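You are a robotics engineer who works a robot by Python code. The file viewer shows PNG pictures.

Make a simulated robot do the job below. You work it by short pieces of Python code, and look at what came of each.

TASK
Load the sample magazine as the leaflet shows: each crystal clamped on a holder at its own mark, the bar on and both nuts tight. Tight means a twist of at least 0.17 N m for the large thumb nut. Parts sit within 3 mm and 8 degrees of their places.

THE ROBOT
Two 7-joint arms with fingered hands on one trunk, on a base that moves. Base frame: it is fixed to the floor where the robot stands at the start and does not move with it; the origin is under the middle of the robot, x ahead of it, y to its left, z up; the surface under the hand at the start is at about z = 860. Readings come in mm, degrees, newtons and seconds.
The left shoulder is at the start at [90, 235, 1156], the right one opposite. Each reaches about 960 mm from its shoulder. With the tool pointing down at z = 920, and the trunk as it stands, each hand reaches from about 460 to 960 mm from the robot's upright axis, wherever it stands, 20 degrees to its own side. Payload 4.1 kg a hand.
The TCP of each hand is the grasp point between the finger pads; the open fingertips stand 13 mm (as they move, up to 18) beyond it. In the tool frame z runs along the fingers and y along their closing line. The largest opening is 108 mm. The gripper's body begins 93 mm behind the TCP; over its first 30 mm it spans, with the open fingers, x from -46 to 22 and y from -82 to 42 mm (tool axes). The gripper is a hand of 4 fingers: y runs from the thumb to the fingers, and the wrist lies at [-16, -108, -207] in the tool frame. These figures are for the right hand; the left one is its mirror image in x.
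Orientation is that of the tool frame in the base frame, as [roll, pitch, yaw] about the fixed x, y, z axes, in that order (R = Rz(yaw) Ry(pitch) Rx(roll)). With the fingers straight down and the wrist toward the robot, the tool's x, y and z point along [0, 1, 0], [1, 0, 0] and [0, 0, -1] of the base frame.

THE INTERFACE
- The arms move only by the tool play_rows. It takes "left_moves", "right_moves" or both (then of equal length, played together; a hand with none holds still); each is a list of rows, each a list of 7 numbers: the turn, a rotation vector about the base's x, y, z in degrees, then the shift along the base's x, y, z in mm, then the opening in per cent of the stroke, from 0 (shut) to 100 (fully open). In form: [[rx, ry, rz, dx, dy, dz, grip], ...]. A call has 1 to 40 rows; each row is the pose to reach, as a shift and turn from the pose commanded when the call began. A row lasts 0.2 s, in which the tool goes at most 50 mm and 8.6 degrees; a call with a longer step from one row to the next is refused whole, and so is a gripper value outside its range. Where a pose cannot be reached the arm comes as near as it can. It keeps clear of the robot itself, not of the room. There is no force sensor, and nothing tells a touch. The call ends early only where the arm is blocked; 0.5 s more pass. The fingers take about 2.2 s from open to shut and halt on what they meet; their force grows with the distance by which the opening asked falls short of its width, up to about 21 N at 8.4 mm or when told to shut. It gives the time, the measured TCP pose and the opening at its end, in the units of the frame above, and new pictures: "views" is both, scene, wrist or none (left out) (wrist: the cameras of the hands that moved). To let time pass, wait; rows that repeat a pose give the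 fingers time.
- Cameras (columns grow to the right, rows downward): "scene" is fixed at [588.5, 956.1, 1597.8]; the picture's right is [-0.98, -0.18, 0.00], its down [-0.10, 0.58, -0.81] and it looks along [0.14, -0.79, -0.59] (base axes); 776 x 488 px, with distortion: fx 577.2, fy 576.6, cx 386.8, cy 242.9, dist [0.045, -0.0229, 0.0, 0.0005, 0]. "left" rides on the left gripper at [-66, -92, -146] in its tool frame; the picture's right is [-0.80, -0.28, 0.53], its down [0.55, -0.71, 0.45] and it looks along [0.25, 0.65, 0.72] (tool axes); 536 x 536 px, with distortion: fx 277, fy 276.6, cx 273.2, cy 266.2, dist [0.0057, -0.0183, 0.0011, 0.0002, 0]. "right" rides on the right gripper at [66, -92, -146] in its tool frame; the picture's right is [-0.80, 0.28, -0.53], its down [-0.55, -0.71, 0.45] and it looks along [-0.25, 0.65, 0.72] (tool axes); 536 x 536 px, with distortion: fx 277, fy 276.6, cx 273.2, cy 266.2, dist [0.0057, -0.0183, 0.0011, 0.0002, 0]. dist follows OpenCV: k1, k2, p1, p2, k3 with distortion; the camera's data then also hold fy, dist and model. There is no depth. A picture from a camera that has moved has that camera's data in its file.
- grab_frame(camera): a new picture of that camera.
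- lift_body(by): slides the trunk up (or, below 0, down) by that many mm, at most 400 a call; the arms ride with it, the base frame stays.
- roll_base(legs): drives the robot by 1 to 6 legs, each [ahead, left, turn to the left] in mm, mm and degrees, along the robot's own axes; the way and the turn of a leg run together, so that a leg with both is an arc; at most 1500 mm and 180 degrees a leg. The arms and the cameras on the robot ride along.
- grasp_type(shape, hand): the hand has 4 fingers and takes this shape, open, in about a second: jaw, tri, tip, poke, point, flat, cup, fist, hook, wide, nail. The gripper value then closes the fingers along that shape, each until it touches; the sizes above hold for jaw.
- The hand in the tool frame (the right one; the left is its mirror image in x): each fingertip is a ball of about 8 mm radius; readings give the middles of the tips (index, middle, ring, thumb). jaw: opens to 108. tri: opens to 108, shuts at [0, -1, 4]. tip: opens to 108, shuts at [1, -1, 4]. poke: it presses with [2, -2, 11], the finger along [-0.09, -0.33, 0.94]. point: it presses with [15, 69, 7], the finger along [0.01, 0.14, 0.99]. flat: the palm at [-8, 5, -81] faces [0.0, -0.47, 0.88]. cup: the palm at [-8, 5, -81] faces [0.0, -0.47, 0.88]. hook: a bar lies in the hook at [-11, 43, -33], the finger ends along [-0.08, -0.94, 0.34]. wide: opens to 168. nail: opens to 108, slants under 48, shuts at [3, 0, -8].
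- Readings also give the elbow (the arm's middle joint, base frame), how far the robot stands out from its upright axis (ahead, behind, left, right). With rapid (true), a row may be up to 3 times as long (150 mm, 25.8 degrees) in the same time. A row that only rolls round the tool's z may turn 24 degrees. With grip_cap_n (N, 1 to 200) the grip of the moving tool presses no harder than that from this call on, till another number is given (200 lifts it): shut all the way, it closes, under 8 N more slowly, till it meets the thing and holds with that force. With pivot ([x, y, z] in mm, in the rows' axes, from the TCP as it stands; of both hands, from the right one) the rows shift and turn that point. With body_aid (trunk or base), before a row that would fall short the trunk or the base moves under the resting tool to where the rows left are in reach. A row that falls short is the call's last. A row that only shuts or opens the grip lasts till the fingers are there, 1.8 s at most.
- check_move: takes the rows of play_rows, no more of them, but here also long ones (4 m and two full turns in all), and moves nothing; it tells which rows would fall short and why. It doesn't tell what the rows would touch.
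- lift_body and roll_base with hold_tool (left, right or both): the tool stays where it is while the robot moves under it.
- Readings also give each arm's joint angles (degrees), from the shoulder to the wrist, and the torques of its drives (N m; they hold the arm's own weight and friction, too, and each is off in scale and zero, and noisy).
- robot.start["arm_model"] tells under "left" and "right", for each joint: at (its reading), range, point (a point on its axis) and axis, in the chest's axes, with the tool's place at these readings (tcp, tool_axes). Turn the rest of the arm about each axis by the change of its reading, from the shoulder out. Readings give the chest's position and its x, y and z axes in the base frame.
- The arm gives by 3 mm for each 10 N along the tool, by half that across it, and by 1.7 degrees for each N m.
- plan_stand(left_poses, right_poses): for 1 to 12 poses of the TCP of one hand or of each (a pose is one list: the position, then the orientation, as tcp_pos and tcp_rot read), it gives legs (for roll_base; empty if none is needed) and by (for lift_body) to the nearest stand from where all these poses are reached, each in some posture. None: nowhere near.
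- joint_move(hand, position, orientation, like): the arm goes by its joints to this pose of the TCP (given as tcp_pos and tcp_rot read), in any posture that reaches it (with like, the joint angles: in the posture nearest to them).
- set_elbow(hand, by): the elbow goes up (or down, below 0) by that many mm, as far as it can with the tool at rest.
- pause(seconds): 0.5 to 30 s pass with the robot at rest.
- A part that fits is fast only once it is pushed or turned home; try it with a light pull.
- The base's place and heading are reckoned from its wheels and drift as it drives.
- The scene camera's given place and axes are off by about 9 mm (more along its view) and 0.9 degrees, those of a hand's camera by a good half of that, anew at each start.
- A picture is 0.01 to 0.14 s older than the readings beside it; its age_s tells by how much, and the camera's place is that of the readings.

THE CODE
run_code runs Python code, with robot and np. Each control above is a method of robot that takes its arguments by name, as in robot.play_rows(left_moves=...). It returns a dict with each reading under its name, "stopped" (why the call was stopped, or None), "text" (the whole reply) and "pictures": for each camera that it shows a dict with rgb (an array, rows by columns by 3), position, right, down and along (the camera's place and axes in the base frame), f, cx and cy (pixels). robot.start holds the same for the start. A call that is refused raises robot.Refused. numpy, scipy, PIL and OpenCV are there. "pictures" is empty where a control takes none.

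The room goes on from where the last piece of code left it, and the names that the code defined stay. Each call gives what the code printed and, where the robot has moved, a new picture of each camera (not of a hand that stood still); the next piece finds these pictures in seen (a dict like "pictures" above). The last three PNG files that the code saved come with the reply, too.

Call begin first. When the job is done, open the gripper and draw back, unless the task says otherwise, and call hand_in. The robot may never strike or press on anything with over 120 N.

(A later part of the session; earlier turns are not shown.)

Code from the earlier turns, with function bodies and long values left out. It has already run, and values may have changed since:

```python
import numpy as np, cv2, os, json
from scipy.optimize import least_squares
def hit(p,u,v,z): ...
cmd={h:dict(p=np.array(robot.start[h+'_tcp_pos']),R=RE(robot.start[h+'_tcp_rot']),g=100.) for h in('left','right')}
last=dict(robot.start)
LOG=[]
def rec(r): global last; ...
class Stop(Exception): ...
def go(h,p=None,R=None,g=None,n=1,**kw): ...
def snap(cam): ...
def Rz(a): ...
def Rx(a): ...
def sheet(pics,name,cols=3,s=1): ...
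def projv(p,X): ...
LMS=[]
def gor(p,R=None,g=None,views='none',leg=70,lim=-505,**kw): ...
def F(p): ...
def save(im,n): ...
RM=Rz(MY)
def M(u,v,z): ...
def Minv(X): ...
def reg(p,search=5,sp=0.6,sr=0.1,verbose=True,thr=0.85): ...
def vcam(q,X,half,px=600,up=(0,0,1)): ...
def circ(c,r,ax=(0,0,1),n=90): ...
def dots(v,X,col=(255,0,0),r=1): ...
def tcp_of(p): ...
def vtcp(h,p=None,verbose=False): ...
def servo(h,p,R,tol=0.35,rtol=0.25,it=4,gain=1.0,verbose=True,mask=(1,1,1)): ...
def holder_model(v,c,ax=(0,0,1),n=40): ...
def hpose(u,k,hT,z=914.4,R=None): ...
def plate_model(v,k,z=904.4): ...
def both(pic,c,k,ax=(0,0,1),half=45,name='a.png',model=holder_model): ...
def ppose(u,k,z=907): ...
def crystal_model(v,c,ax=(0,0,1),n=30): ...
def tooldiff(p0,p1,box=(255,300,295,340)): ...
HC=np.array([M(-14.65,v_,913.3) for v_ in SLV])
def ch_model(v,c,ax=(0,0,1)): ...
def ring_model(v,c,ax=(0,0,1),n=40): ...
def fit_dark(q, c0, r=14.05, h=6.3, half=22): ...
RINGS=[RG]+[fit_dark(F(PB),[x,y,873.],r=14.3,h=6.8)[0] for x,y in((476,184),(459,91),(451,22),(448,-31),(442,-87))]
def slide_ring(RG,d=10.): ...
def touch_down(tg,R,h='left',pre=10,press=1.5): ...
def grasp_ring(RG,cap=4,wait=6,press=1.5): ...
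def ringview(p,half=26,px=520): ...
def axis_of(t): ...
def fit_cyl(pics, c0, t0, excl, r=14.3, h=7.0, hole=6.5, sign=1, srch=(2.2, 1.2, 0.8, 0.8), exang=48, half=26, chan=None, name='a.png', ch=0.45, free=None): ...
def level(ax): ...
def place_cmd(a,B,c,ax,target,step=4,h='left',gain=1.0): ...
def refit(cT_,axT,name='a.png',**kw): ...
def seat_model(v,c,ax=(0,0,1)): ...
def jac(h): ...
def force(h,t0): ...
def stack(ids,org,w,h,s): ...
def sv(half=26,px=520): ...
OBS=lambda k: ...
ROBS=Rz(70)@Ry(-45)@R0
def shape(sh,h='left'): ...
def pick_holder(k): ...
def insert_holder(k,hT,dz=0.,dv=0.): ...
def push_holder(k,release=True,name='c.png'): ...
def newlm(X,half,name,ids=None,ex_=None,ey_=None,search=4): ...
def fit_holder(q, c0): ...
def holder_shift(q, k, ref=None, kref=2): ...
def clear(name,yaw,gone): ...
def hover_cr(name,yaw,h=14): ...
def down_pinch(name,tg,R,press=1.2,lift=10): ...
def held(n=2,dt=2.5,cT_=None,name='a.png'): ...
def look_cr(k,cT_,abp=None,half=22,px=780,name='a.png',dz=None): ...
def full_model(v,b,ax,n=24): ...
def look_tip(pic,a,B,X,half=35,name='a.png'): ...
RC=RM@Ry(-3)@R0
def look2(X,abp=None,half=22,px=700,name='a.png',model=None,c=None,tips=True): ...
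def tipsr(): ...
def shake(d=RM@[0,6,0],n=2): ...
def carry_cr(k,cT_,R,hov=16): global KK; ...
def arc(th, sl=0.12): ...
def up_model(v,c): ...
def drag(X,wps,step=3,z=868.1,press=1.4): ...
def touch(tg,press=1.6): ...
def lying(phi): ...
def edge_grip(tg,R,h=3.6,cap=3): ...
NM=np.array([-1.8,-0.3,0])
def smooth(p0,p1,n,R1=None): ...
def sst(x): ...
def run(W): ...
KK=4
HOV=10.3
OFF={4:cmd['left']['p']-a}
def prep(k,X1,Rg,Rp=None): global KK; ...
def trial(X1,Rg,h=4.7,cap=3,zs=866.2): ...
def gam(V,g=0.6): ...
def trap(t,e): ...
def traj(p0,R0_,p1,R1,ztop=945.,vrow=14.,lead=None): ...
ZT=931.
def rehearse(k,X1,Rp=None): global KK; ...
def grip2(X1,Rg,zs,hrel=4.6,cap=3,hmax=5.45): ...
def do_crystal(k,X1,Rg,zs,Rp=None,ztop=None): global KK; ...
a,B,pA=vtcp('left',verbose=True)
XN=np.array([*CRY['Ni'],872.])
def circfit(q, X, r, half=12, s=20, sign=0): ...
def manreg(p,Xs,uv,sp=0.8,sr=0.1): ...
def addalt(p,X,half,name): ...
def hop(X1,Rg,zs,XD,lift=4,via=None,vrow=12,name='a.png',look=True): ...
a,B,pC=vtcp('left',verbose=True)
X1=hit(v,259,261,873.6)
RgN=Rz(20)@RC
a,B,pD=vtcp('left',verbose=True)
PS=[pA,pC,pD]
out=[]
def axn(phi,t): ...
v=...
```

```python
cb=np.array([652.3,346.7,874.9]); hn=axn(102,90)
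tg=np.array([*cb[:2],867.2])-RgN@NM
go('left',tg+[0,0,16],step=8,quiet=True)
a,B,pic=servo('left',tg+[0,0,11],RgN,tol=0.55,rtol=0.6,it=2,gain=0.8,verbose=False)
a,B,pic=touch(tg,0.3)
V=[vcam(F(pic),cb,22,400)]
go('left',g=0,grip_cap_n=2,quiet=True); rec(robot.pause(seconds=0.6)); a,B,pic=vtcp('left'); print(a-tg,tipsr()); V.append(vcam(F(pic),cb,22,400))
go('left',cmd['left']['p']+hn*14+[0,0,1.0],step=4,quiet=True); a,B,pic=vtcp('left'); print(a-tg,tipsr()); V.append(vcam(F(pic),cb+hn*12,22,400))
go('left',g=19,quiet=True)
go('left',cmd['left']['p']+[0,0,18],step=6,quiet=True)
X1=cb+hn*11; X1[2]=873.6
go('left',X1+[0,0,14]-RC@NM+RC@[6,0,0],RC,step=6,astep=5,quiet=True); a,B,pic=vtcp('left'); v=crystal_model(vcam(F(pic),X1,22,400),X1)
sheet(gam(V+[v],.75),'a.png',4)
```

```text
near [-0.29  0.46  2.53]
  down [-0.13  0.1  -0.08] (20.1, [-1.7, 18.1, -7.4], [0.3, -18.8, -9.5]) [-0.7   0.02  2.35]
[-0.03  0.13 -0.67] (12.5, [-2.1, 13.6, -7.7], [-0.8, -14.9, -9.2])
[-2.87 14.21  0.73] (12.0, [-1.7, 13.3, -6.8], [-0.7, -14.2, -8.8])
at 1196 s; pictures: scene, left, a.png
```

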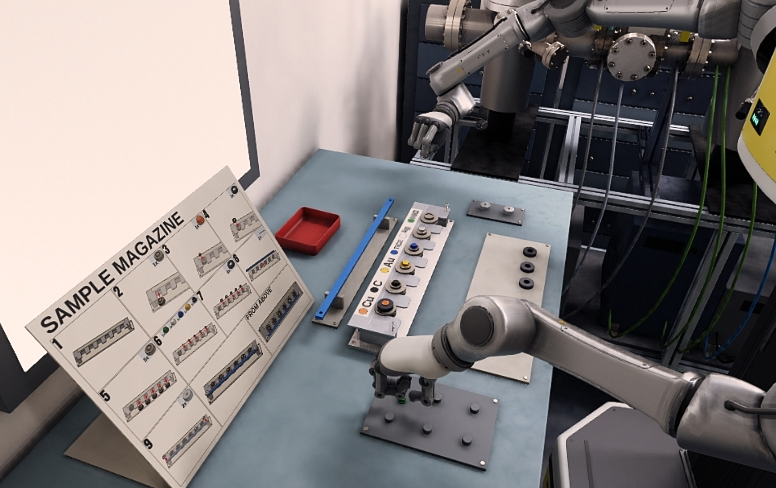

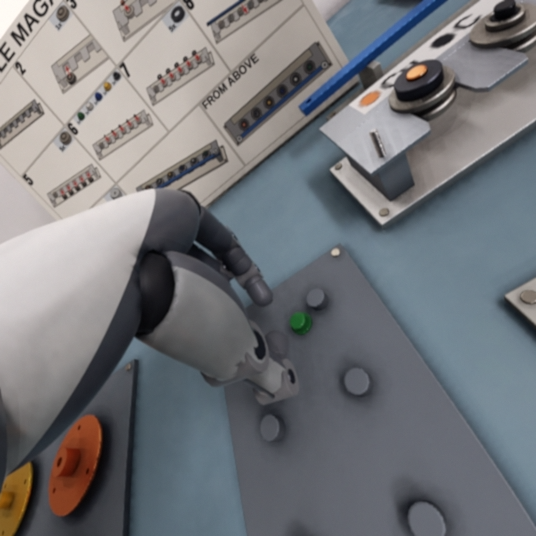

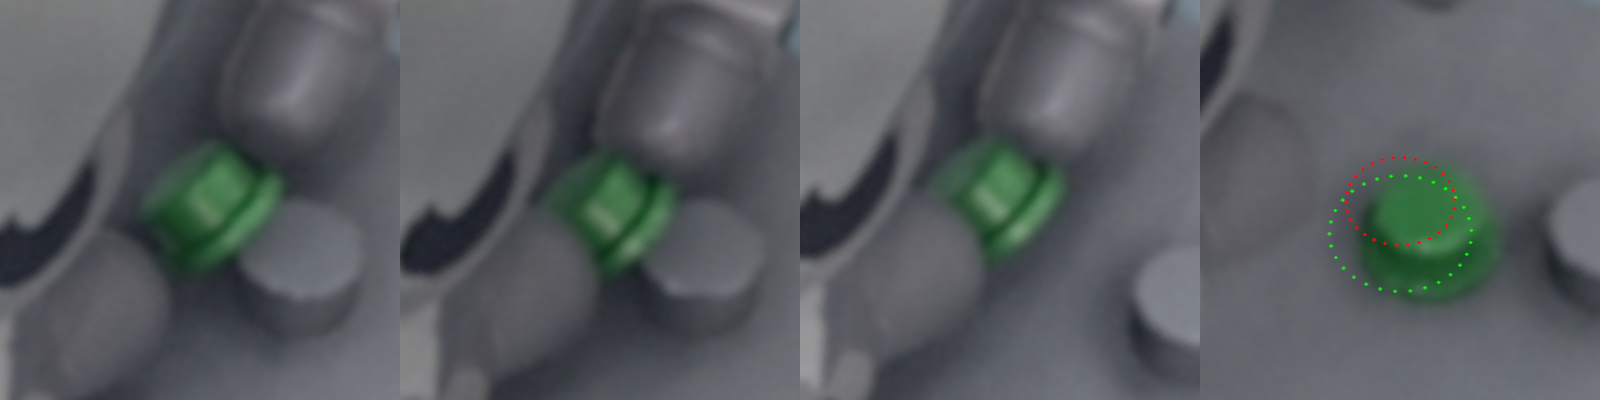

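```python
X1=hit(v,228,207,873.6)
def centre_col(pic,X1,score):
    # shift of a coloured crystal's silhouette against the model's
    for it in range(2):
        v=vcam(F(pic),X1,16,480); m=cv2.GaussianBlur(score(v['rgb'].astype(np.float32)),(0,0),3); m=m>0.45*np.percentile(m,97)
        H=cv2.convexHull(np.vstack([projv(v,circ(X1-[0,0,.4],5.9)),projv(v,circ(X1-[0,0,6.5],7.9))]).astype(np.float32)); Mo=cv2.moments(H)
        yy,xx=np.nonzero(m); d=np.array([xx.mean()-Mo['m10']/Mo['m00'],yy.mean()-Mo['m01']/Mo['m00']])
        X1=hit(v,240+d[0],240+d[1],X1[2])
    return X1
green=lambda im:(im[...,1]-im[...,0])/(im[...,1]+im[...,0]+20)
X1=centre_col(pic,X1,green); print(X1)
save(gam([crystal_model(vcam(F(pic),X1,16,500),X1)],.75)[0]['rgb'],'b.png')
go('left',X1+[0,0,12]-RC@NM,step=6,quiet=True)
c,v=hop(X1,RC,866.2,M(-160,40,873.6),lift=12,via=RM@[-28,0,0],vrow=15)
```

```text
[650.34 354.19 873.6 ]
  near [-0.05 -0.05  2.33]
  down [ 0.25 -0.29 -0.34] (20.5, [-2.6, 18.5, -6.8], [-1.3, -18.4, -9.2]) [-2.54  0.31  3.71]
  at [ 0.34 -0.17 -0.36]
  shut h 4.42 z 871.4 x -0.25 (5.6, [-2.8, 8.0, -7.4], [-2.2, -11.6, -8.8])
  cT [-1.55 -0.54 -2.23]
  there 8.1 [0.08 0.76 1.32] (4.7, [-2.9, 10.0, -6.4], [-2.0, -10.9, -9.5])
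  set [ 0.71 -0.37  0.34]
at 1215 s; pictures: scene, left, b.png, a.png
```

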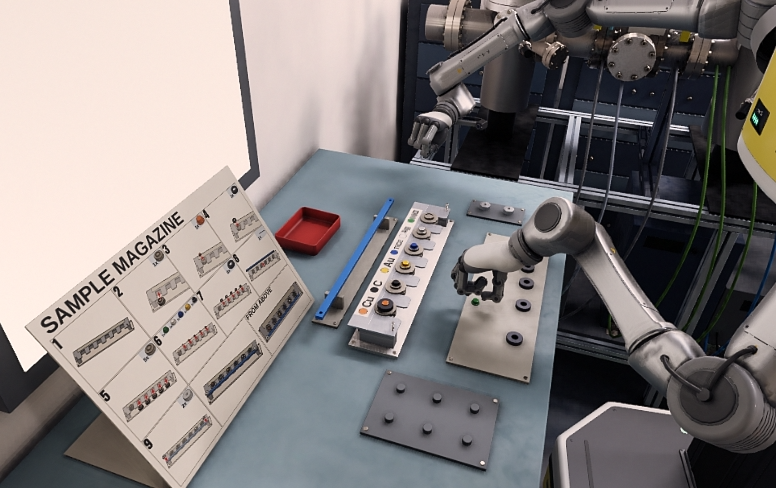

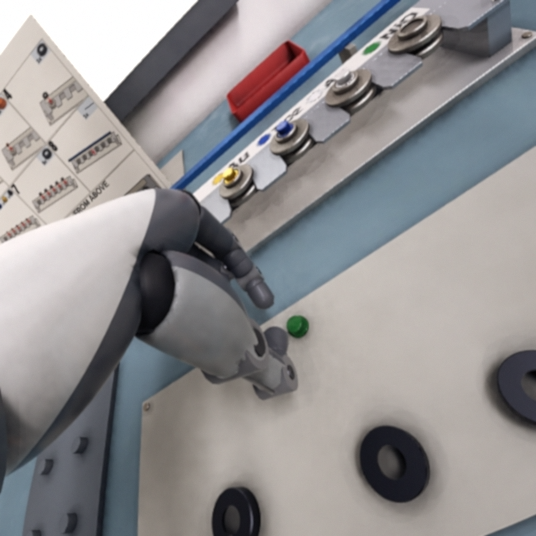

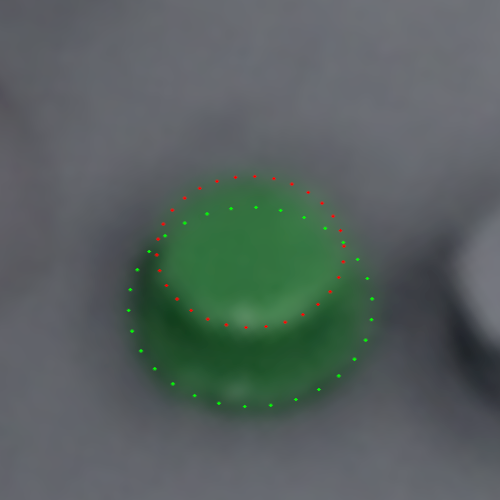

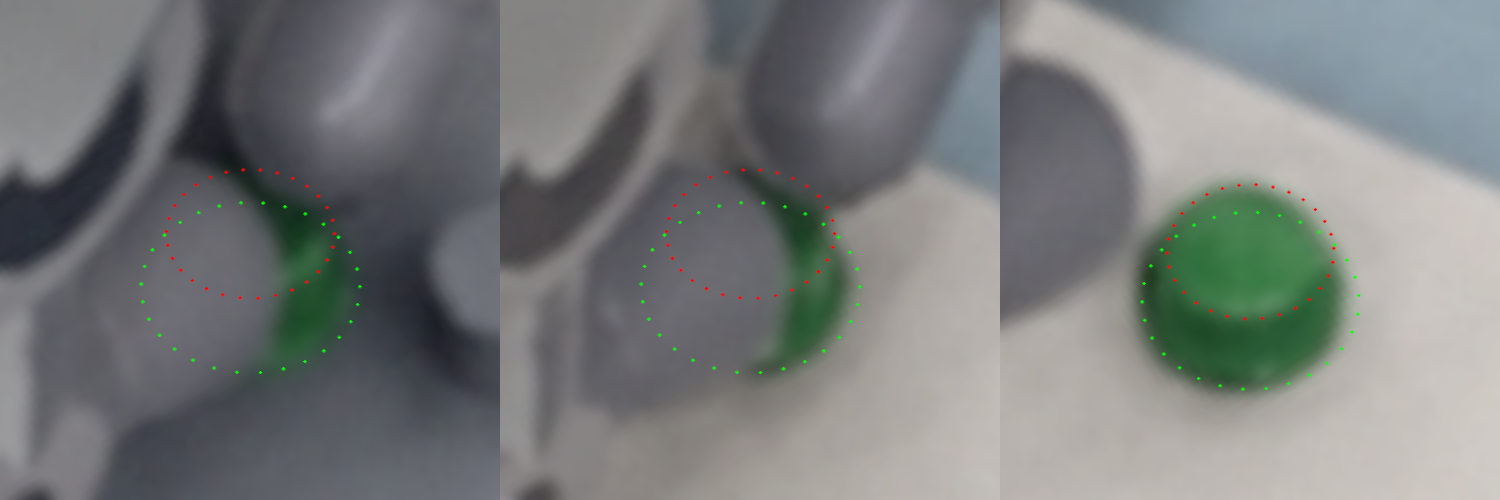

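```python
pl=[p for p in LOG if p['cam']=='left' and 'vp' in p][-1]
X1=centre_col(pl,hit(v,242,250,873.6),green); print(Minv(X1))
c,v=hop(X1,RC,866.0,M(-158,-140,873.6),lift=5,vrow=14,name='b.png')
pl=[p for p in LOG if p['cam']=='left' and 'vp' in p][-1]; reg(pl)
X1=centre_col(pl,c,green); print(Minv(X1))
v=rehearse(5,X1)
```

```text
[-159.42   40.49  873.6 ]
  near [ 0.29 -0.78  2.01]
  down [ 0.4  -0.08 -0.61] (17.0, [-0.9, 15.8, -8.4], [-0.4, -16.7, -9.5]) [-0.96 -0.76  2.9 ]
  at [ 0.08 -0.25 -0.03]
  shut h 5.13 z 871.64 x -0.35 (4.1, [-2.9, 8.9, -5.9], [-1.7, -12.5, -9.1])
  cT [-1.45 -0.04 -1.96]
  there 3.9 [1.43 1.09 1.68] (3.0, [-2.9, 10.2, -6.8], [-1.8, -11.1, -9.3])
  set [1.05 0.85 1.34]
reg 782 too few
[-157.76 -139.03  873.6 ]
right t 1231.0 p [ 704.2 -236.6  974.4] err [ 1.45  0.15 -0.6 ] rerr [ 0.44  0.05 -0.  ] open 0.1 q [72.8, 50.0, -115.9, 48.9, -137.5, -67.8, -128.7]
  elbow [407.7, -441.5, 1291.1] [741.0, 289.0, 326.0, 533.0]
reg 783 6 rms 0.26 [-0.27  0.12  0.63  0.05  0.02  0.11]
4.2999999999999545 [ 0.02  0.39 -0.18] [-0.2  -0.14  0.15]
off [ 0.98  0.61 -0.82]
reg 785 2 rms 0.08 [ 0.26  0.21  0.12 -0.05  0.05 -0.  ]
at 1239 s; pictures: scene, left, b.png, a.png
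```

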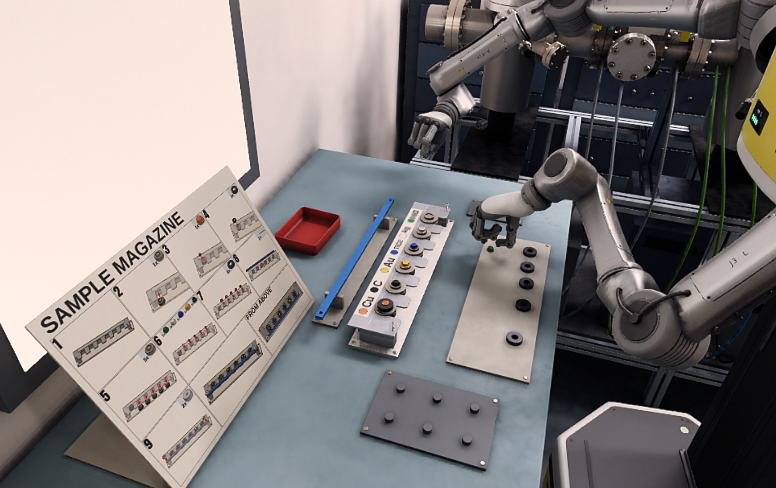

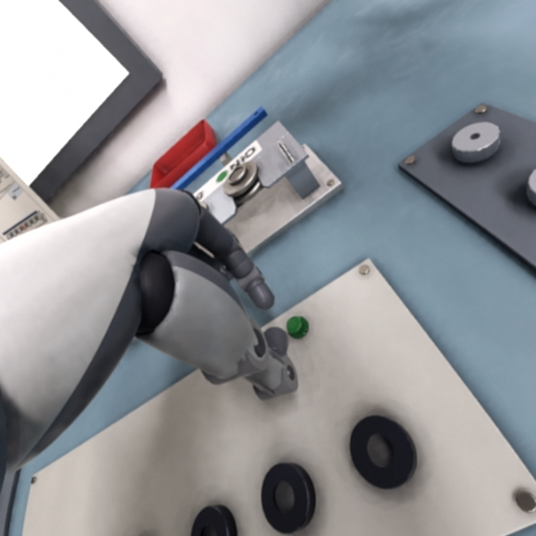

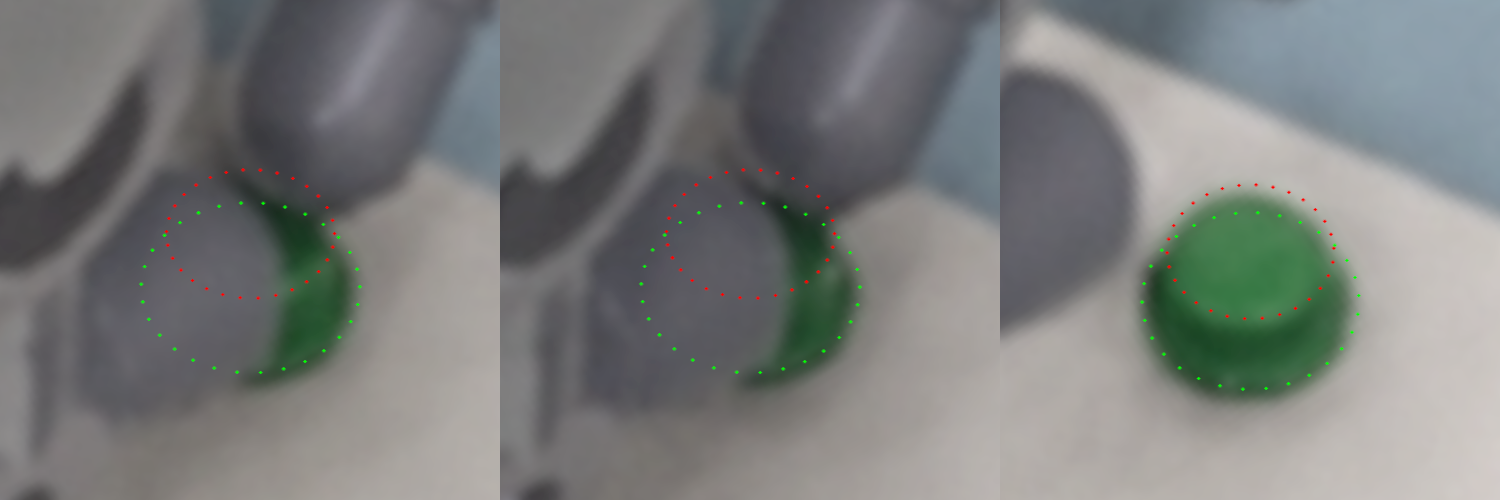

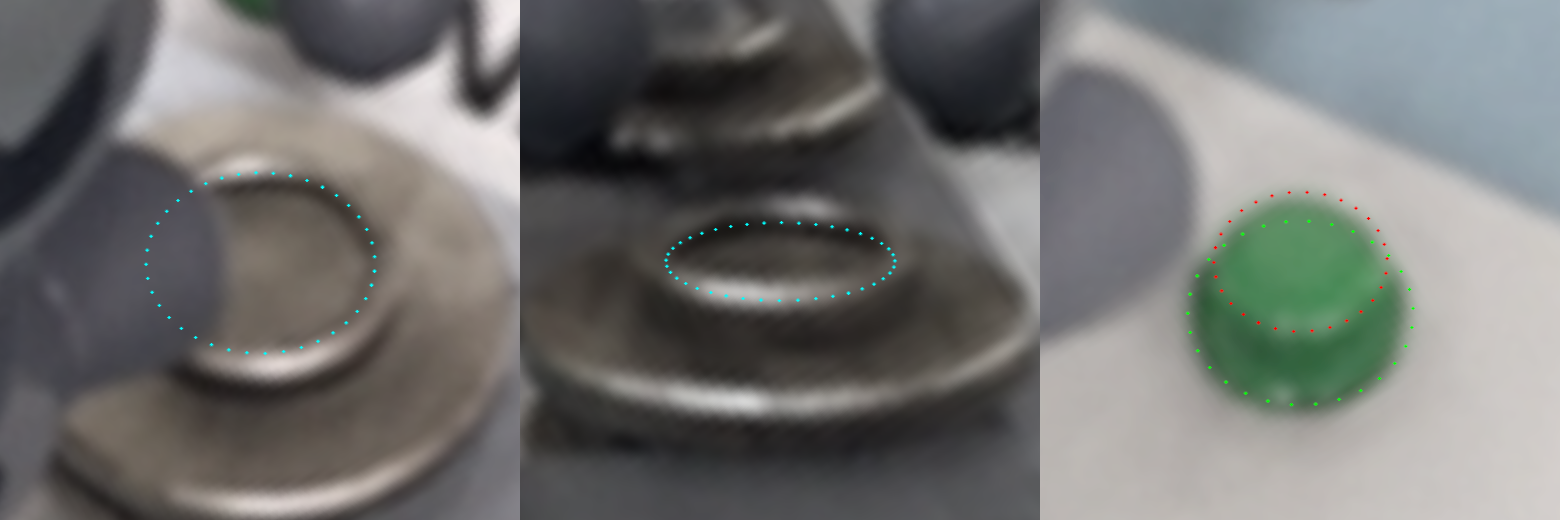

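```python
pl=[p for p in LOG if p['cam']=='left' and 'vp' in p][-1]
for i,(uv,z) in enumerate([((365,269),867),((410,160),867),((481,110),867),((330,183),869.5),((525,500),867)]):
    X=hit(F(pl),*uv,z); print(X); addalt(pl,X,8,'r%d'%i)
X1=centre_col(pl,X1,green); print(Minv(X1))
def fit_col(views,c,score):
    # views: (picture, directions in degrees in the picture) ; fits x,y of the crystal by its brim's outline
    O=[]
    for p,ths in views:
        v=vcam(F(p),c-[0,0,6],14,420); m=cv2.GaussianBlur(score(v['rgb'].astype(np.float32)),(0,0),3); P2=projv(v,circ(c-[0,0,6.5],8,n=90))
        for th in np.radians(ths):
            nn=np.array([np.cos(th),np.sin(th)]); P=P2[(P2@nn).argmax()]; s=np.arange(-30,30.1); Q=(P+s[:,None]*nn).astype(np.float32)
            d=-np.gradient(cv2.remap(m,Q[None,:,0],Q[None,:,1],cv2.INTER_LINEAR)[0]); j=d.argmax()
            if 0<j<len(s)-1: O.append((v,nn,Q[j]))
    f=lambda x:np.array([(Q@nn-(projv(v,circ(c+[x[0],x[1],-6.5],8+x[2],n=90))@nn).max())/15/0.2 for v,nn,Q in O]+[x[0],x[1],x[2]/0.25])
    s=least_squares(f,[0,0,0],loss='soft_l1'); return s.x
print(fit_col([(pl,range(0,181,10))],X1,green))
def do_crystal2(k,X1,Rg,zs,score):
    global KK; KK=k; Rp=RC
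    a,B,pic,cT_=grip2(X1,Rg,zs); t=last['t']; print('  cT',cT_)
    V=[crystal_model(vcam(F(pic),X1-[0,0,2],18,400),X1)]*2
    cT_=cT_+[0,0,0.5]; pt=HC[k]+[0,0,HOV]-Rp@cT_
    run(traj(cmd['left']['p'],cmd['left']['R'],pt+OFF[k],Rp,ZT)); a,B,pic=vtcp('left'); e=a+B@cT_-HC[k]; print('  hover',round(last['t']-t,1),e,tipsr())
    if last['left_opening']<0.4: raise Stop('lost')
    pr=snap('right'); reg(pr,verbose=False); c=a+B@cT_
    d=fit_col([(pic,range(0,81,10)),(pr,[-5,0,5,10,170,175,180,185])],c,score); print('  in-hand',d)
    d=np.clip(d,-1.2,1.2); cT_=cT_+B.T@[d[0],d[1],0]; e=a+B@cT_-HC[k]
    V+=[ch_model(vcam(F(p),HC[k]+[0,0,4],18,400),a+B@cT_) for p in (pic,pr)]
    for i in range(3):
        go('left',cmd['left']['p']+[-0.8*e[0],-0.8*e[1],8.3-e[2]],n=1,quiet=True); a,B,pic=vtcp('left'); e=a+B@cT_-HC[k]; print('  low',round(last['t']-t,1),e,last['left_opening'])
        if np.hypot(*e[:2])<0.5: break
    go('left',cmd['left']['p']+[-0.4*e[0],-0.4*e[1],5.8-e[2]],n=2,quiet=True); a,B,pic=vtcp('left'); e=a+B@cT_-HC[k]; print('  in',round(last['t']-t,1),e,tipsr())
    V+=look2(HC[k]+[0,0,4],(a,B,pic),18,400,None,tips=False,model=ch_model,c=a+B@cT_)
    go('left',g=13,quiet=True)
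    go('left',cmd['left']['p']+[0,0,12],step=4,quiet=True); go('left',cmd['left']['p']+RM@[0,14,8],step=8,quiet=True)
    V+=look2(HC[k]+[0,0,4],None,18,400,None,tips=False,model=ch_model,c=HC[k]+[0,0,5.8])
    sheet(V[0::2]+V[1::2],'a.png',4)
do_crystal2(5,X1,RC,866.0,green)
```

```text
[ 527.33 -140.37  867.  ]
[ 577.34 -221.48  867.  ]
[ 569.09 -276.81  867.  ]
[ 617.47 -171.73  869.5 ]
[ 402.85 -122.27  867.  ]
r4 masked
[-158.05 -138.95  873.6 ]
[-0.45 -0.19 -0.98]
  near [-0.14 -0.34  2.22]
  down [-0.06  0.29 -0.74] (17.6, [-1.7, 15.5, -7.2], [-1.2, -16.4, -9.7]) [-0.56  0.56  4.08]
  at [-0.2   0.42 -0.23]
  shut h 5.83 z 872.21 x 0.19 (2.3, [-3.1, 11.2, -6.6], [-1.8, -9.7, -8.3])
  at [-0.57 -0.24 -0.04]
  shut h 4.75 z 871.13 x -0.25 (4.6, [-3.1, 11.0, -8.6], [-1.8, -10.2, -9.9])
  cT [-1.54  0.44 -2.46]
  hover 4.4 [-0.17 -0.52  9.7 ] (4.2, [-3.1, 11.0, -8.6], [-2.1, -9.2, -9.4])
  in-hand [-0.97 -3.73 -1.72]
  low 4.9 [-0.5   0.32  8.48] 4.2
  low 5.2 [-0.6   0.24  8.62] 4.2
  low 5.6 [0.34 0.36 8.56] 4.2
  in 6.2 [0.37 0.19 7.82] (4.6, [-3.1, 11.0, -8.6], [-2.1, -9.2, -9.4])
at 1261 s; pictures: scene, left, a.png
```

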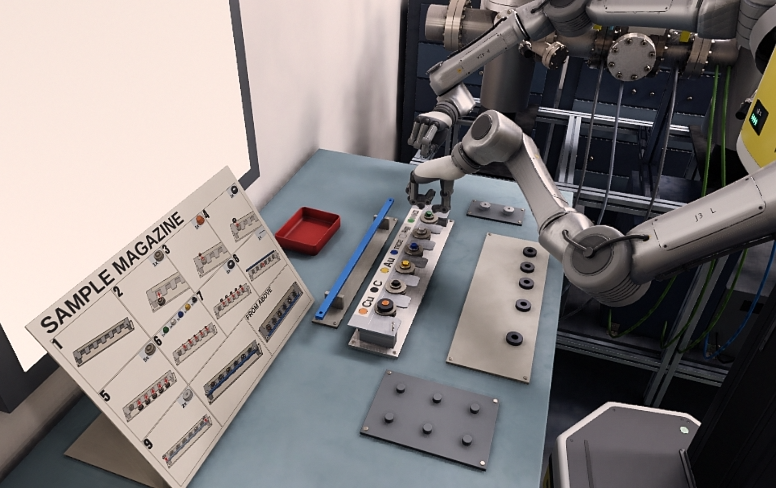

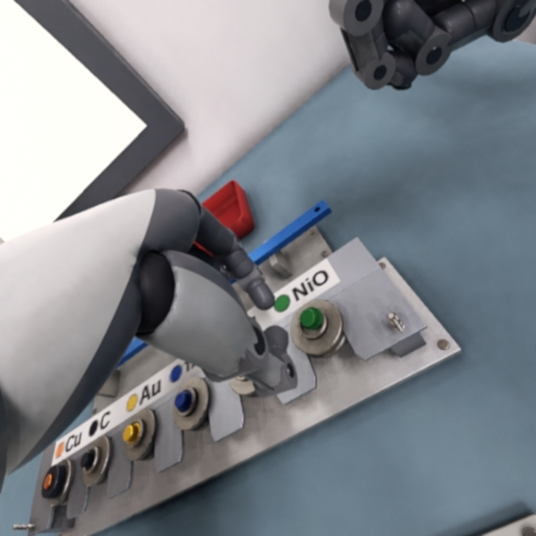

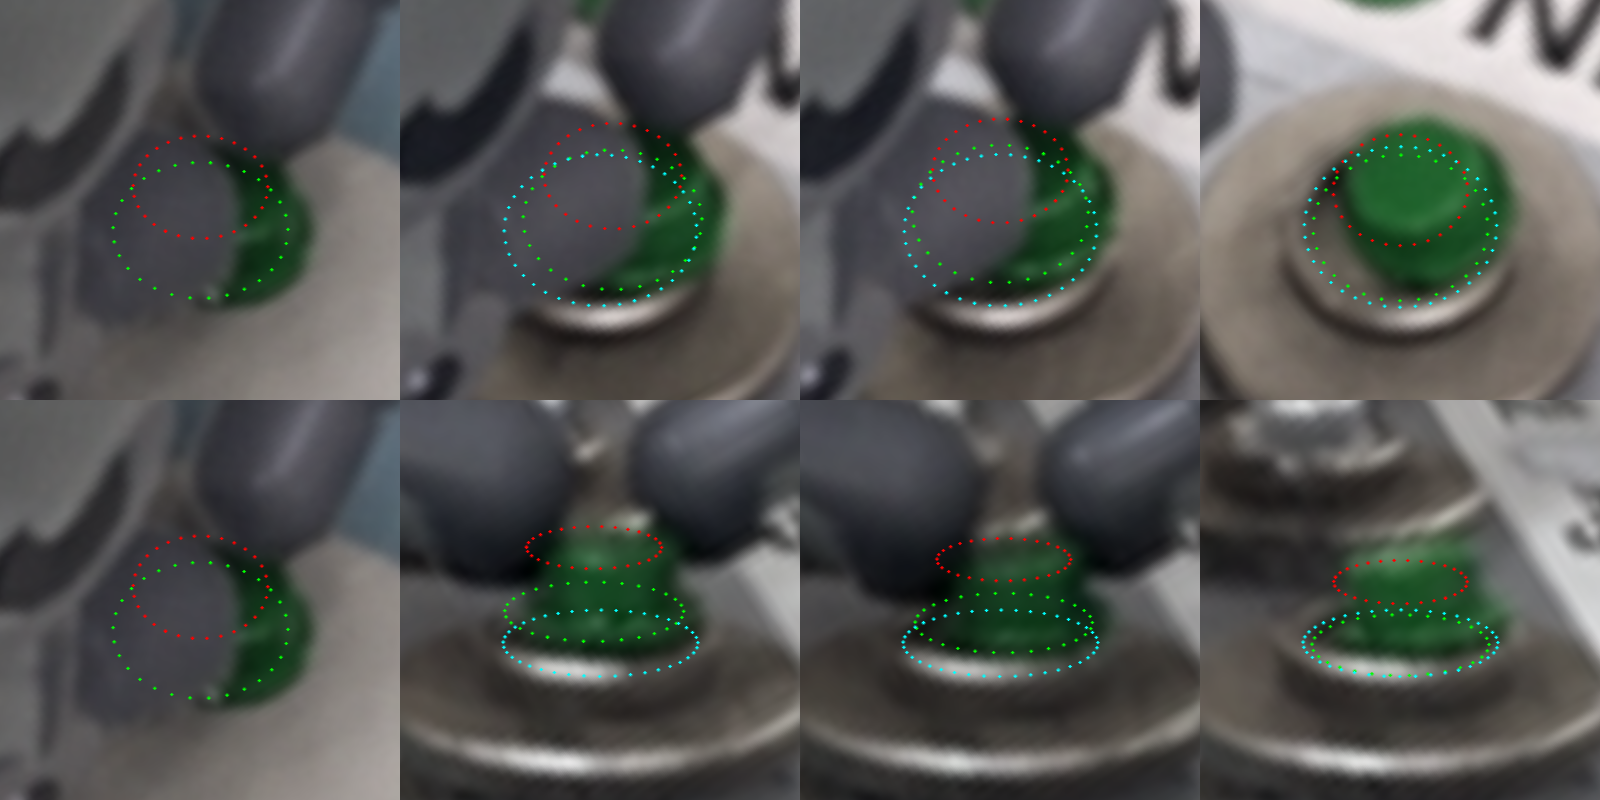

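```python
a,B,pic=vtcp('left',verbose=True); pr=snap('right'); reg(pr)
vs=[vcam(F(p),HC[5]+[0,0,4],16,720) for p in (pic,pr)]; gam(vs,.7)
c=HC[5]+RM@[1.3,-1.2,6.9]; ax=RM@[-0.06,0.07,1]
for w in vs: dots(w,circ(HC[5],8.8,n=40),(0,255,255)); crystal_model(w,c,ax/np.linalg.norm(ax))
sheet(vs,'a.png',2)
```

```text
reg 808 11 rms 0.54 [-0.43 -0.14 -0.38  0.02  0.04  0.05]
reg 809 4 rms 0.1 [ 0.37 -1.6   0.7  -0.14  0.12  0.02]
at 1261 s; pictures: a.png
```

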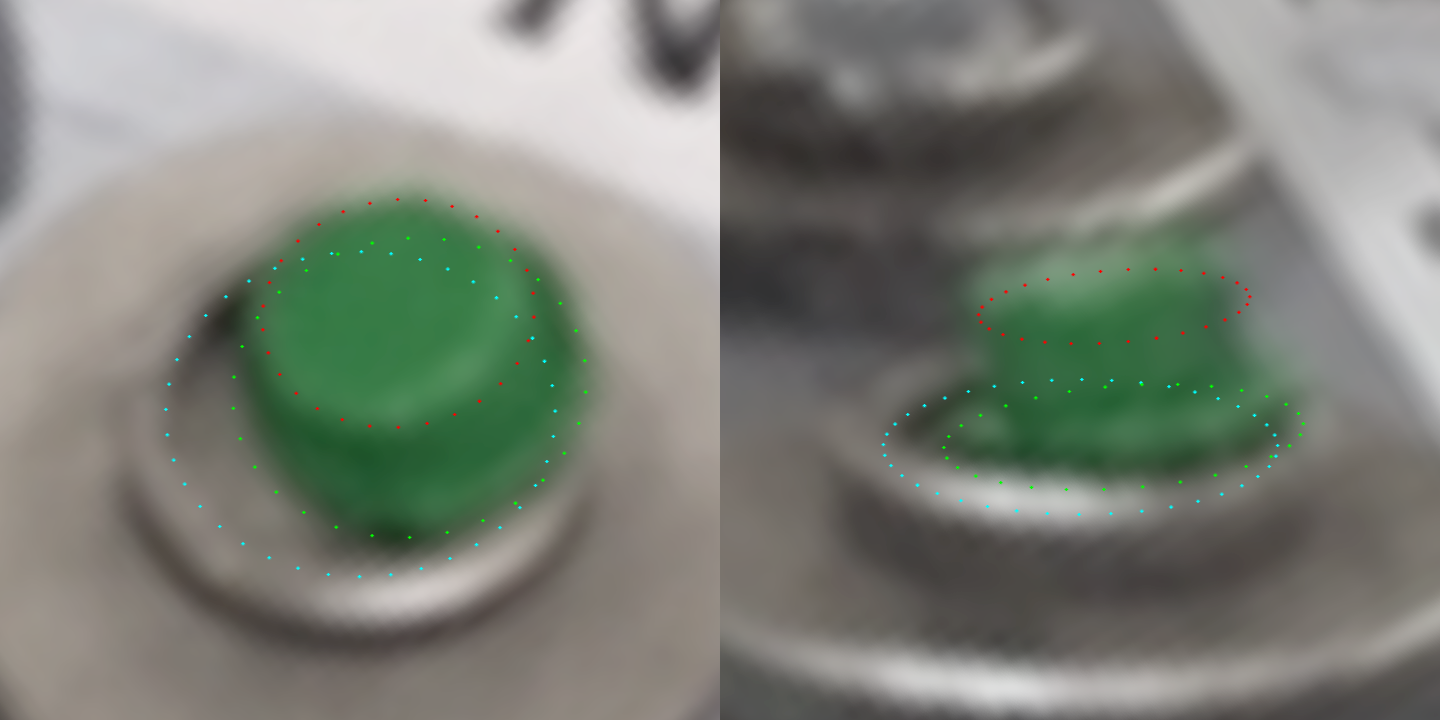

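```python
LMS[:]=[l for l in LMS if l['name'] not in ('r0','r1','r2','r3')]
Rn=Rz(-40)@RC; c=HC[5]+RM@[1.2,-1.2,0]; yv=Rz(-40)@RM[:,0]
tg=c+[0,0,5.6]-Rn@[-1.8,3.8,0]
go('left',tg+[0,0,20],Rn,g=15,step=8,astep=5,quiet=True)
go('left',tg+[0,0,8],step=6,quiet=True)
a,B,pic=servo('left',tg+[0,0,6],Rn,tol=0.5,rtol=0.6,it=2,gain=0.8,verbose=False)
a,B,pic=servo('left',tg,Rn,tol=0.5,rtol=0.6,it=2,gain=0.8,verbose=False); print(Rn.T@(a-tg),tipsr())
mdl=lambda v,c: dots(v,circ(HC[5],8.8,n=40),(0,255,255))
V=look2(HC[5]+[0,0,4],(a,B,pic),18,500,None,tips=False,model=mdl)
for d in (3.0,1.8):
    go('left',cmd['left']['p']-yv*d,step=0.8,quiet=True); a,B,pic=vtcp('left'); print(Rn.T@(a-tg),tipsr())
    V+=look2(HC[5]+[0,0,4],(a,B,pic),18,500,None,tips=False,model=mdl)
sheet(gam(V[0::2]+V[1::2],.75),'a.png',3)
```

```text
[ 0.12 -0.5  -0.46] (14.9, [-1.3, 16.6, -7.0], [-0.9, -15.6, -8.1])
[-0.2  -3.13 -0.23] (14.9, [-1.3, 16.6, -7.0], [-0.9, -15.6, -8.1])
[-0.66 -4.99 -1.03] (15.0, [-1.3, 16.6, -7.0], [-0.9, -15.6, -8.1])
at 1268 s; pictures: scene, left, a.png
```

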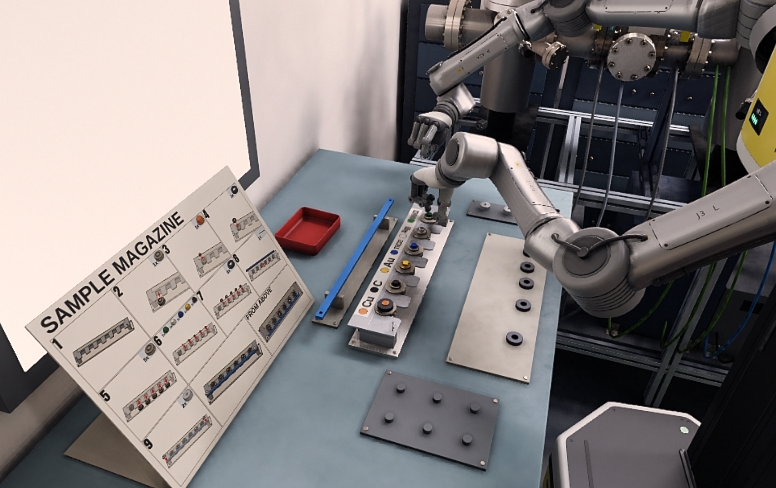

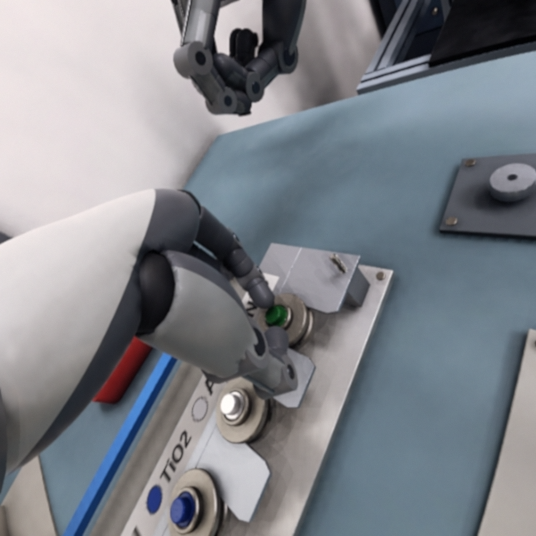

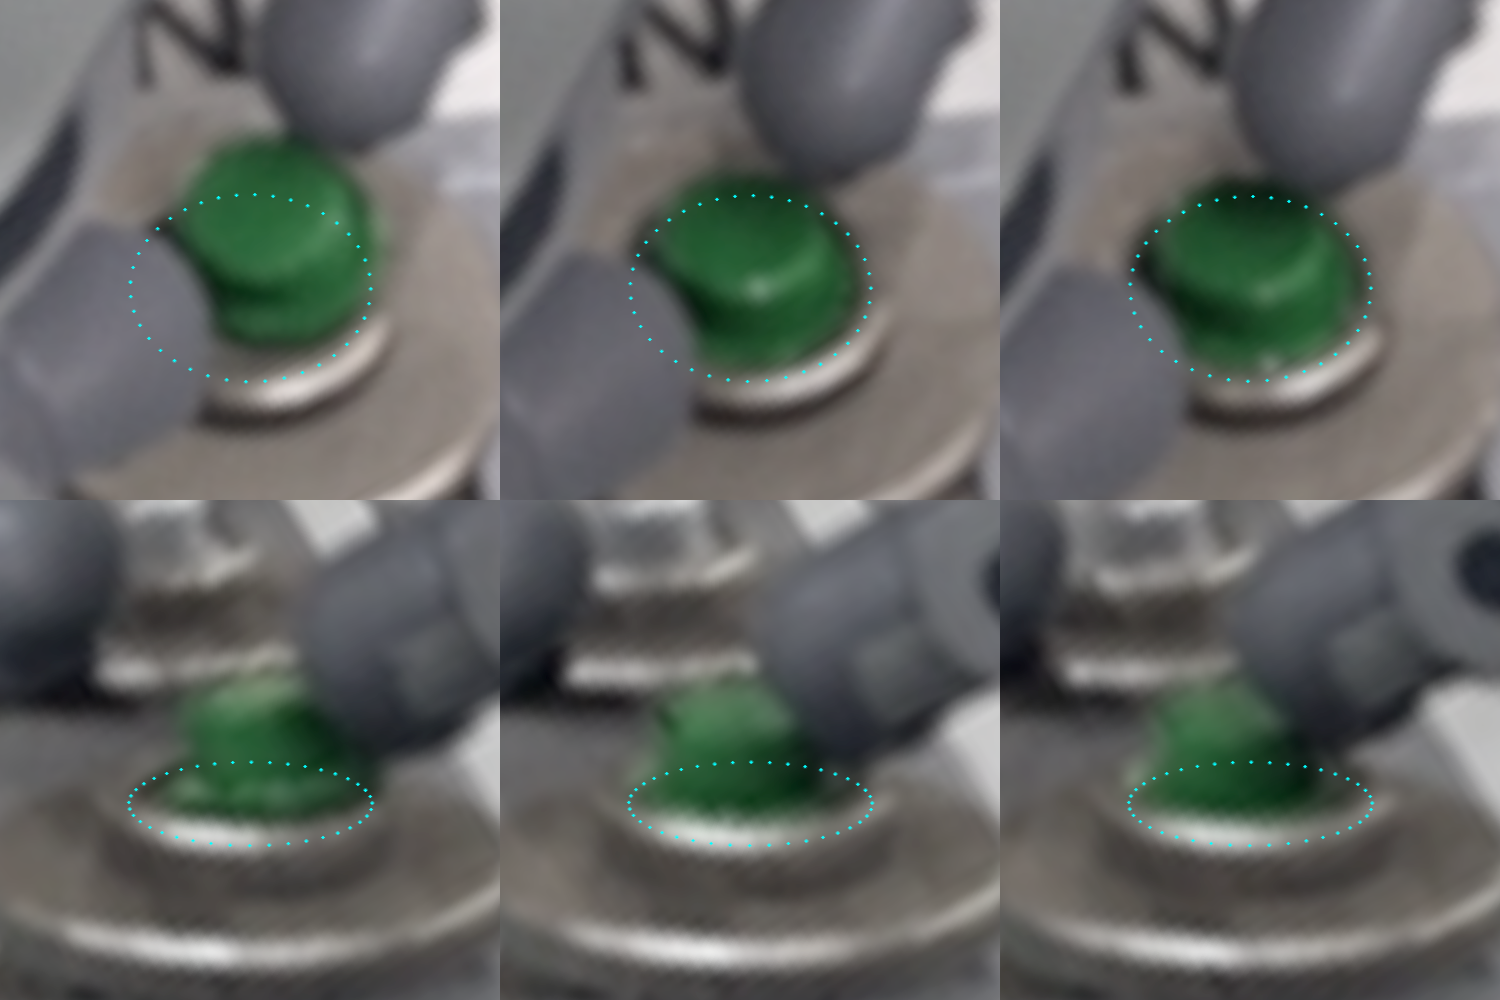

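```python
go('left',cmd['left']['p']+yv*2.5+[0,0,2],step=1.5,quiet=True)
go('left',cmd['left']['p']+[0,0,14],step=6,quiet=True)
go('left',HC[5]+RM@[0,14,28],RC,step=8,astep=5,quiet=True)
vs=look2(HC[5]+[0,0,4],None,16,700,None,tips=False,model=ch_model,c=HC[5]+[0,0,5.8]); sheet(gam(vs,.7),'a.png',2)
```

```text
at 1272 s; pictures: scene, left, a.png
```

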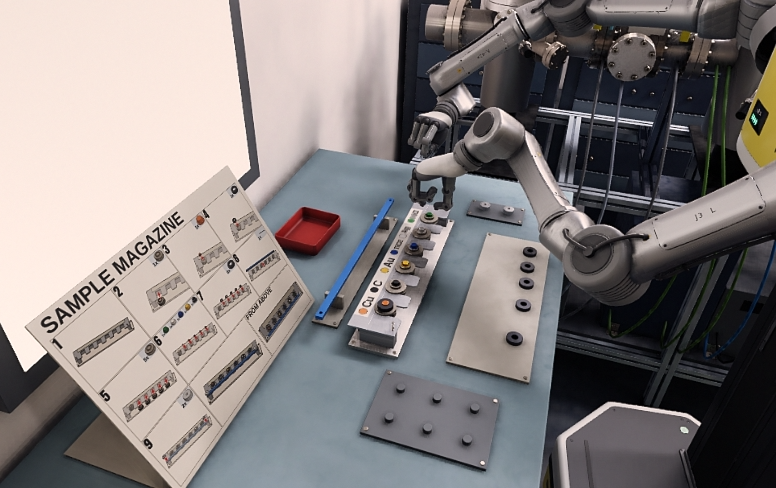

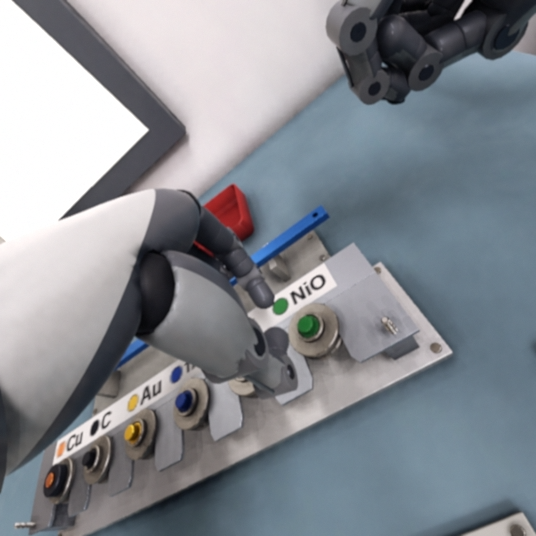

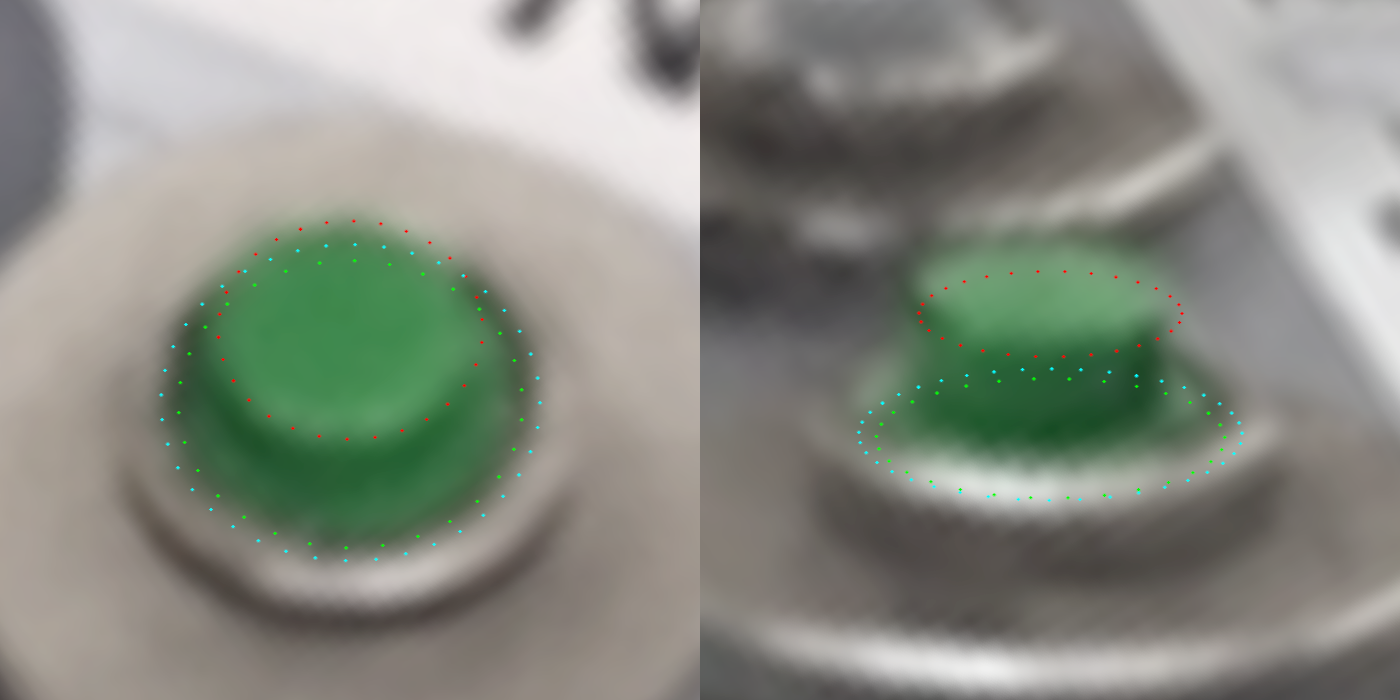

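```python
RG=RINGS[5].copy()
run(traj(cmd['left']['p'],RC,RG+[0,0,22]-RC@NM+RC@[22,0,0],RC,950,30)); go('left',g=31,quiet=True)
a,B,pic=vtcp('left',verbose=True)
for i,X in enumerate([(527.3,-140.4,867),(577.3,-221.5,867),(569.1,-276.8,867),(402.9,-122.3,867),(457.8,267.7,867)]): newlm(X,7,'r%d'%i)
a,B,pic=vtcp('left',pic,verbose=True)
c=fit_dark(F(pic),RG,r=14.3,h=6.8); print(c,tipsr()); RG=c[0]
save(gam([ring_model(vcam(F(pic),RG,25,700),RG)],.7)[0]['rgb'],'a.png')
```

```text
reg 822 4 rms 0.04 [ 0.3   0.22  0.11 -0.03  0.02  0.04]
r0 [ 527.75 -141.05  866.82] 40 0.53
r1 [ 577.72 -221.49  866.55] 17 0.18
r2 [ 568.63 -273.27  870.45] 7 0.16
r3 [ 403.21 -122.8   866.39] 6 0.5
r4 [457.51 268.03 867.14] 11 0.29
reg 822 4 rms 0.05 [ 0.3   0.21  0.11 -0.03  0.02  0.04]
(array([443.01, -86.24, 873.  ]), np.float64(0.28), 92, 0.13) (31.4, [-1.3, 25.3, -6.6], [0.6, -25.6, -8.9])
at 1277 s; pictures: scene, left, a.png
```

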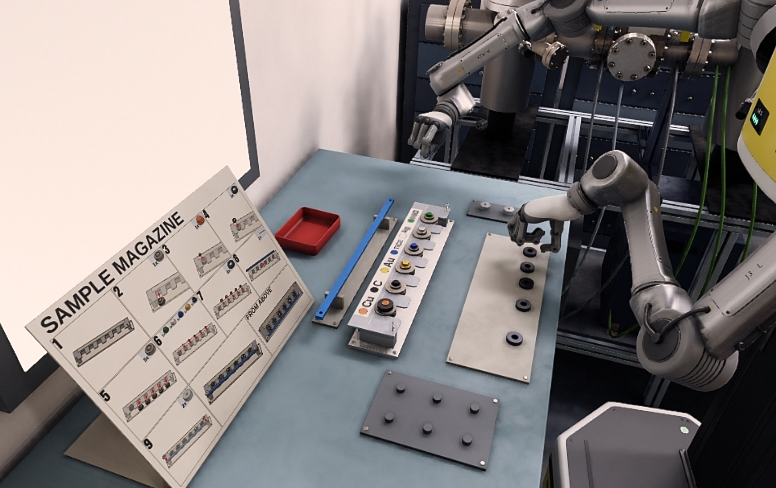

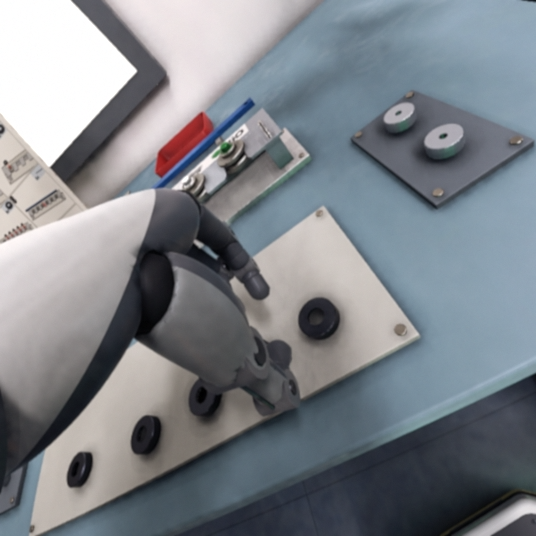

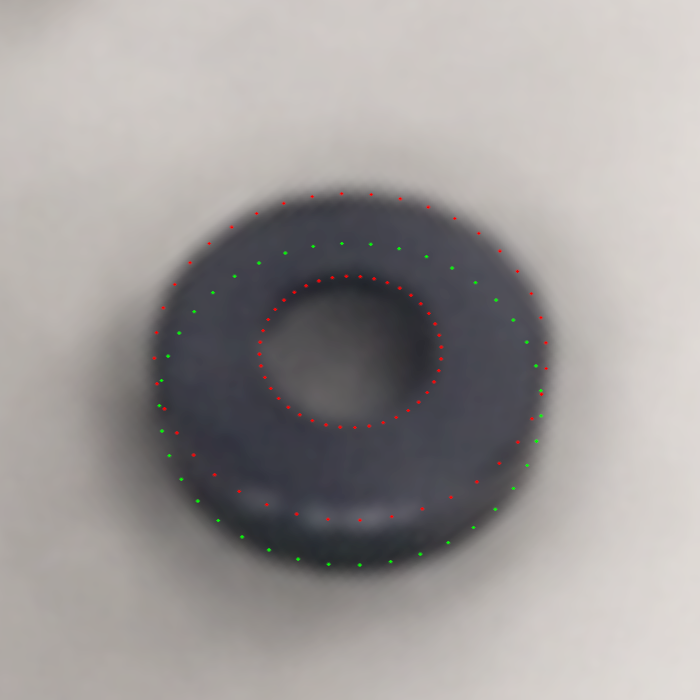

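```python
LMS[:]=[l for l in LMS if l['name']!='r2']
NR=np.array([-1.0,-0.3,0])
def gripR(RG,Rg,zs=866.1,hrel=4.1,cap=3.5,hmax=4.9,hmin=3.4,go_=30):
    tg=np.array([*RG[:2],zs+1.1])-Rg@NR
    a,B,pic=vtcp('left')
    go('left',cmd['left']['p']+(tg+[0,0,max(13,a[2]-tg[2]-3)]-a),step=8,quiet=True); a,B,pic=vtcp('left')
    go('left',cmd['left']['p']+(tg+[0,0,9]-a),step=6,quiet=True)
    a,B,pic=touch(tg,1.4); zt=a[2]; tg[2]=zt+hrel
    go('left',cmd['left']['p']+[0,0,hrel+1.0],step=3,quiet=True)
    for tr in range(3):
        a,B,pic=servo('left',tg,Rg,tol=0.5,rtol=0.7,it=4,gain=0.7,verbose=False)
        go('left',g=0,grip_cap_n=cap,quiet=True); rec(robot.pause(seconds=0.7)); a,B,pic=vtcp('left'); ex=(Rg.T@(a-tg))[0]
        print('  shut h',round(a[2]-zt,2),'z',round(a[2],2),'x',round(ex,2),tipsr())
        if hmin<a[2]-zt<hmax and abs(ex)<1.2: return a,B,pic,B.T@(RG-a)
        go('left',g=go_,quiet=True); go('left',cmd['left']['p']+[0,0,1.5],quiet=True); tg[2]-=0.6*(a[2]-zt-hrel-0.3)
    raise Stop('no good grip')
a,B,pic,rT=gripR(RG,RC); print(rT)
V=[ring_model(vcam(F(pic),RG-[0,0,2],22,400),RG)]
go('left',cmd['left']['p']+[0,0,4.5],step=5,quiet=True); p0=cmd['left']['p'].copy()
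for i in range(3):
    if i:
        p1=p0+RM@[70,0,0]; run(traj(p0,RC,p1,RC,p0[2])+traj(p1,RC,p0,RC,p0[2]))
    a,B,pic=vtcp('left'); c=a+B@rT; print(last['t'],c-RG,tipsr()); V.append(ring_model(vcam(F(pic),c-[0,0,2],22,400),c))
sheet(gam(V,.7),'a.png',4)
```

```text
near [-0.9  -0.2   1.82]
  down [ 0.04 -0.1  -0.65] (32.5, [-1.3, 25.3, -6.6], [-0.2, -24.3, -8.8]) [-1.28  1.43  4.63]
  shut h 5.07 z 871.63 x 0.04 (20.3, [-1.9, 16.6, -7.6], [0.6, -19.3, -8.3])
  shut h 3.72 z 870.29 x 2.05 (22.1, [-1.7, 18.2, -8.1], [-0.1, -20.5, -9.3])
  shut h 3.77 z 870.34 x -0.47 (22.1, [-2.1, 17.1, -7.7], [0.4, -19.2, -8.5])
[-0.53 -0.12 -2.67]
1296.7 [0.03 0.2  3.27] (21.4, [-2.1, 17.1, -7.7], [0.4, -19.2, -8.5])
1301.2 [-0.64  0.9   3.31] (21.2, [-2.1, 17.1, -7.7], [0.4, -19.2, -8.5])
1305.7 [-0.2   0.69  3.31] (21.1, [-2.1, 18.0, -6.6], [0.4, -19.2, -8.5])
at 1306 s; pictures: scene, left, a.png
```

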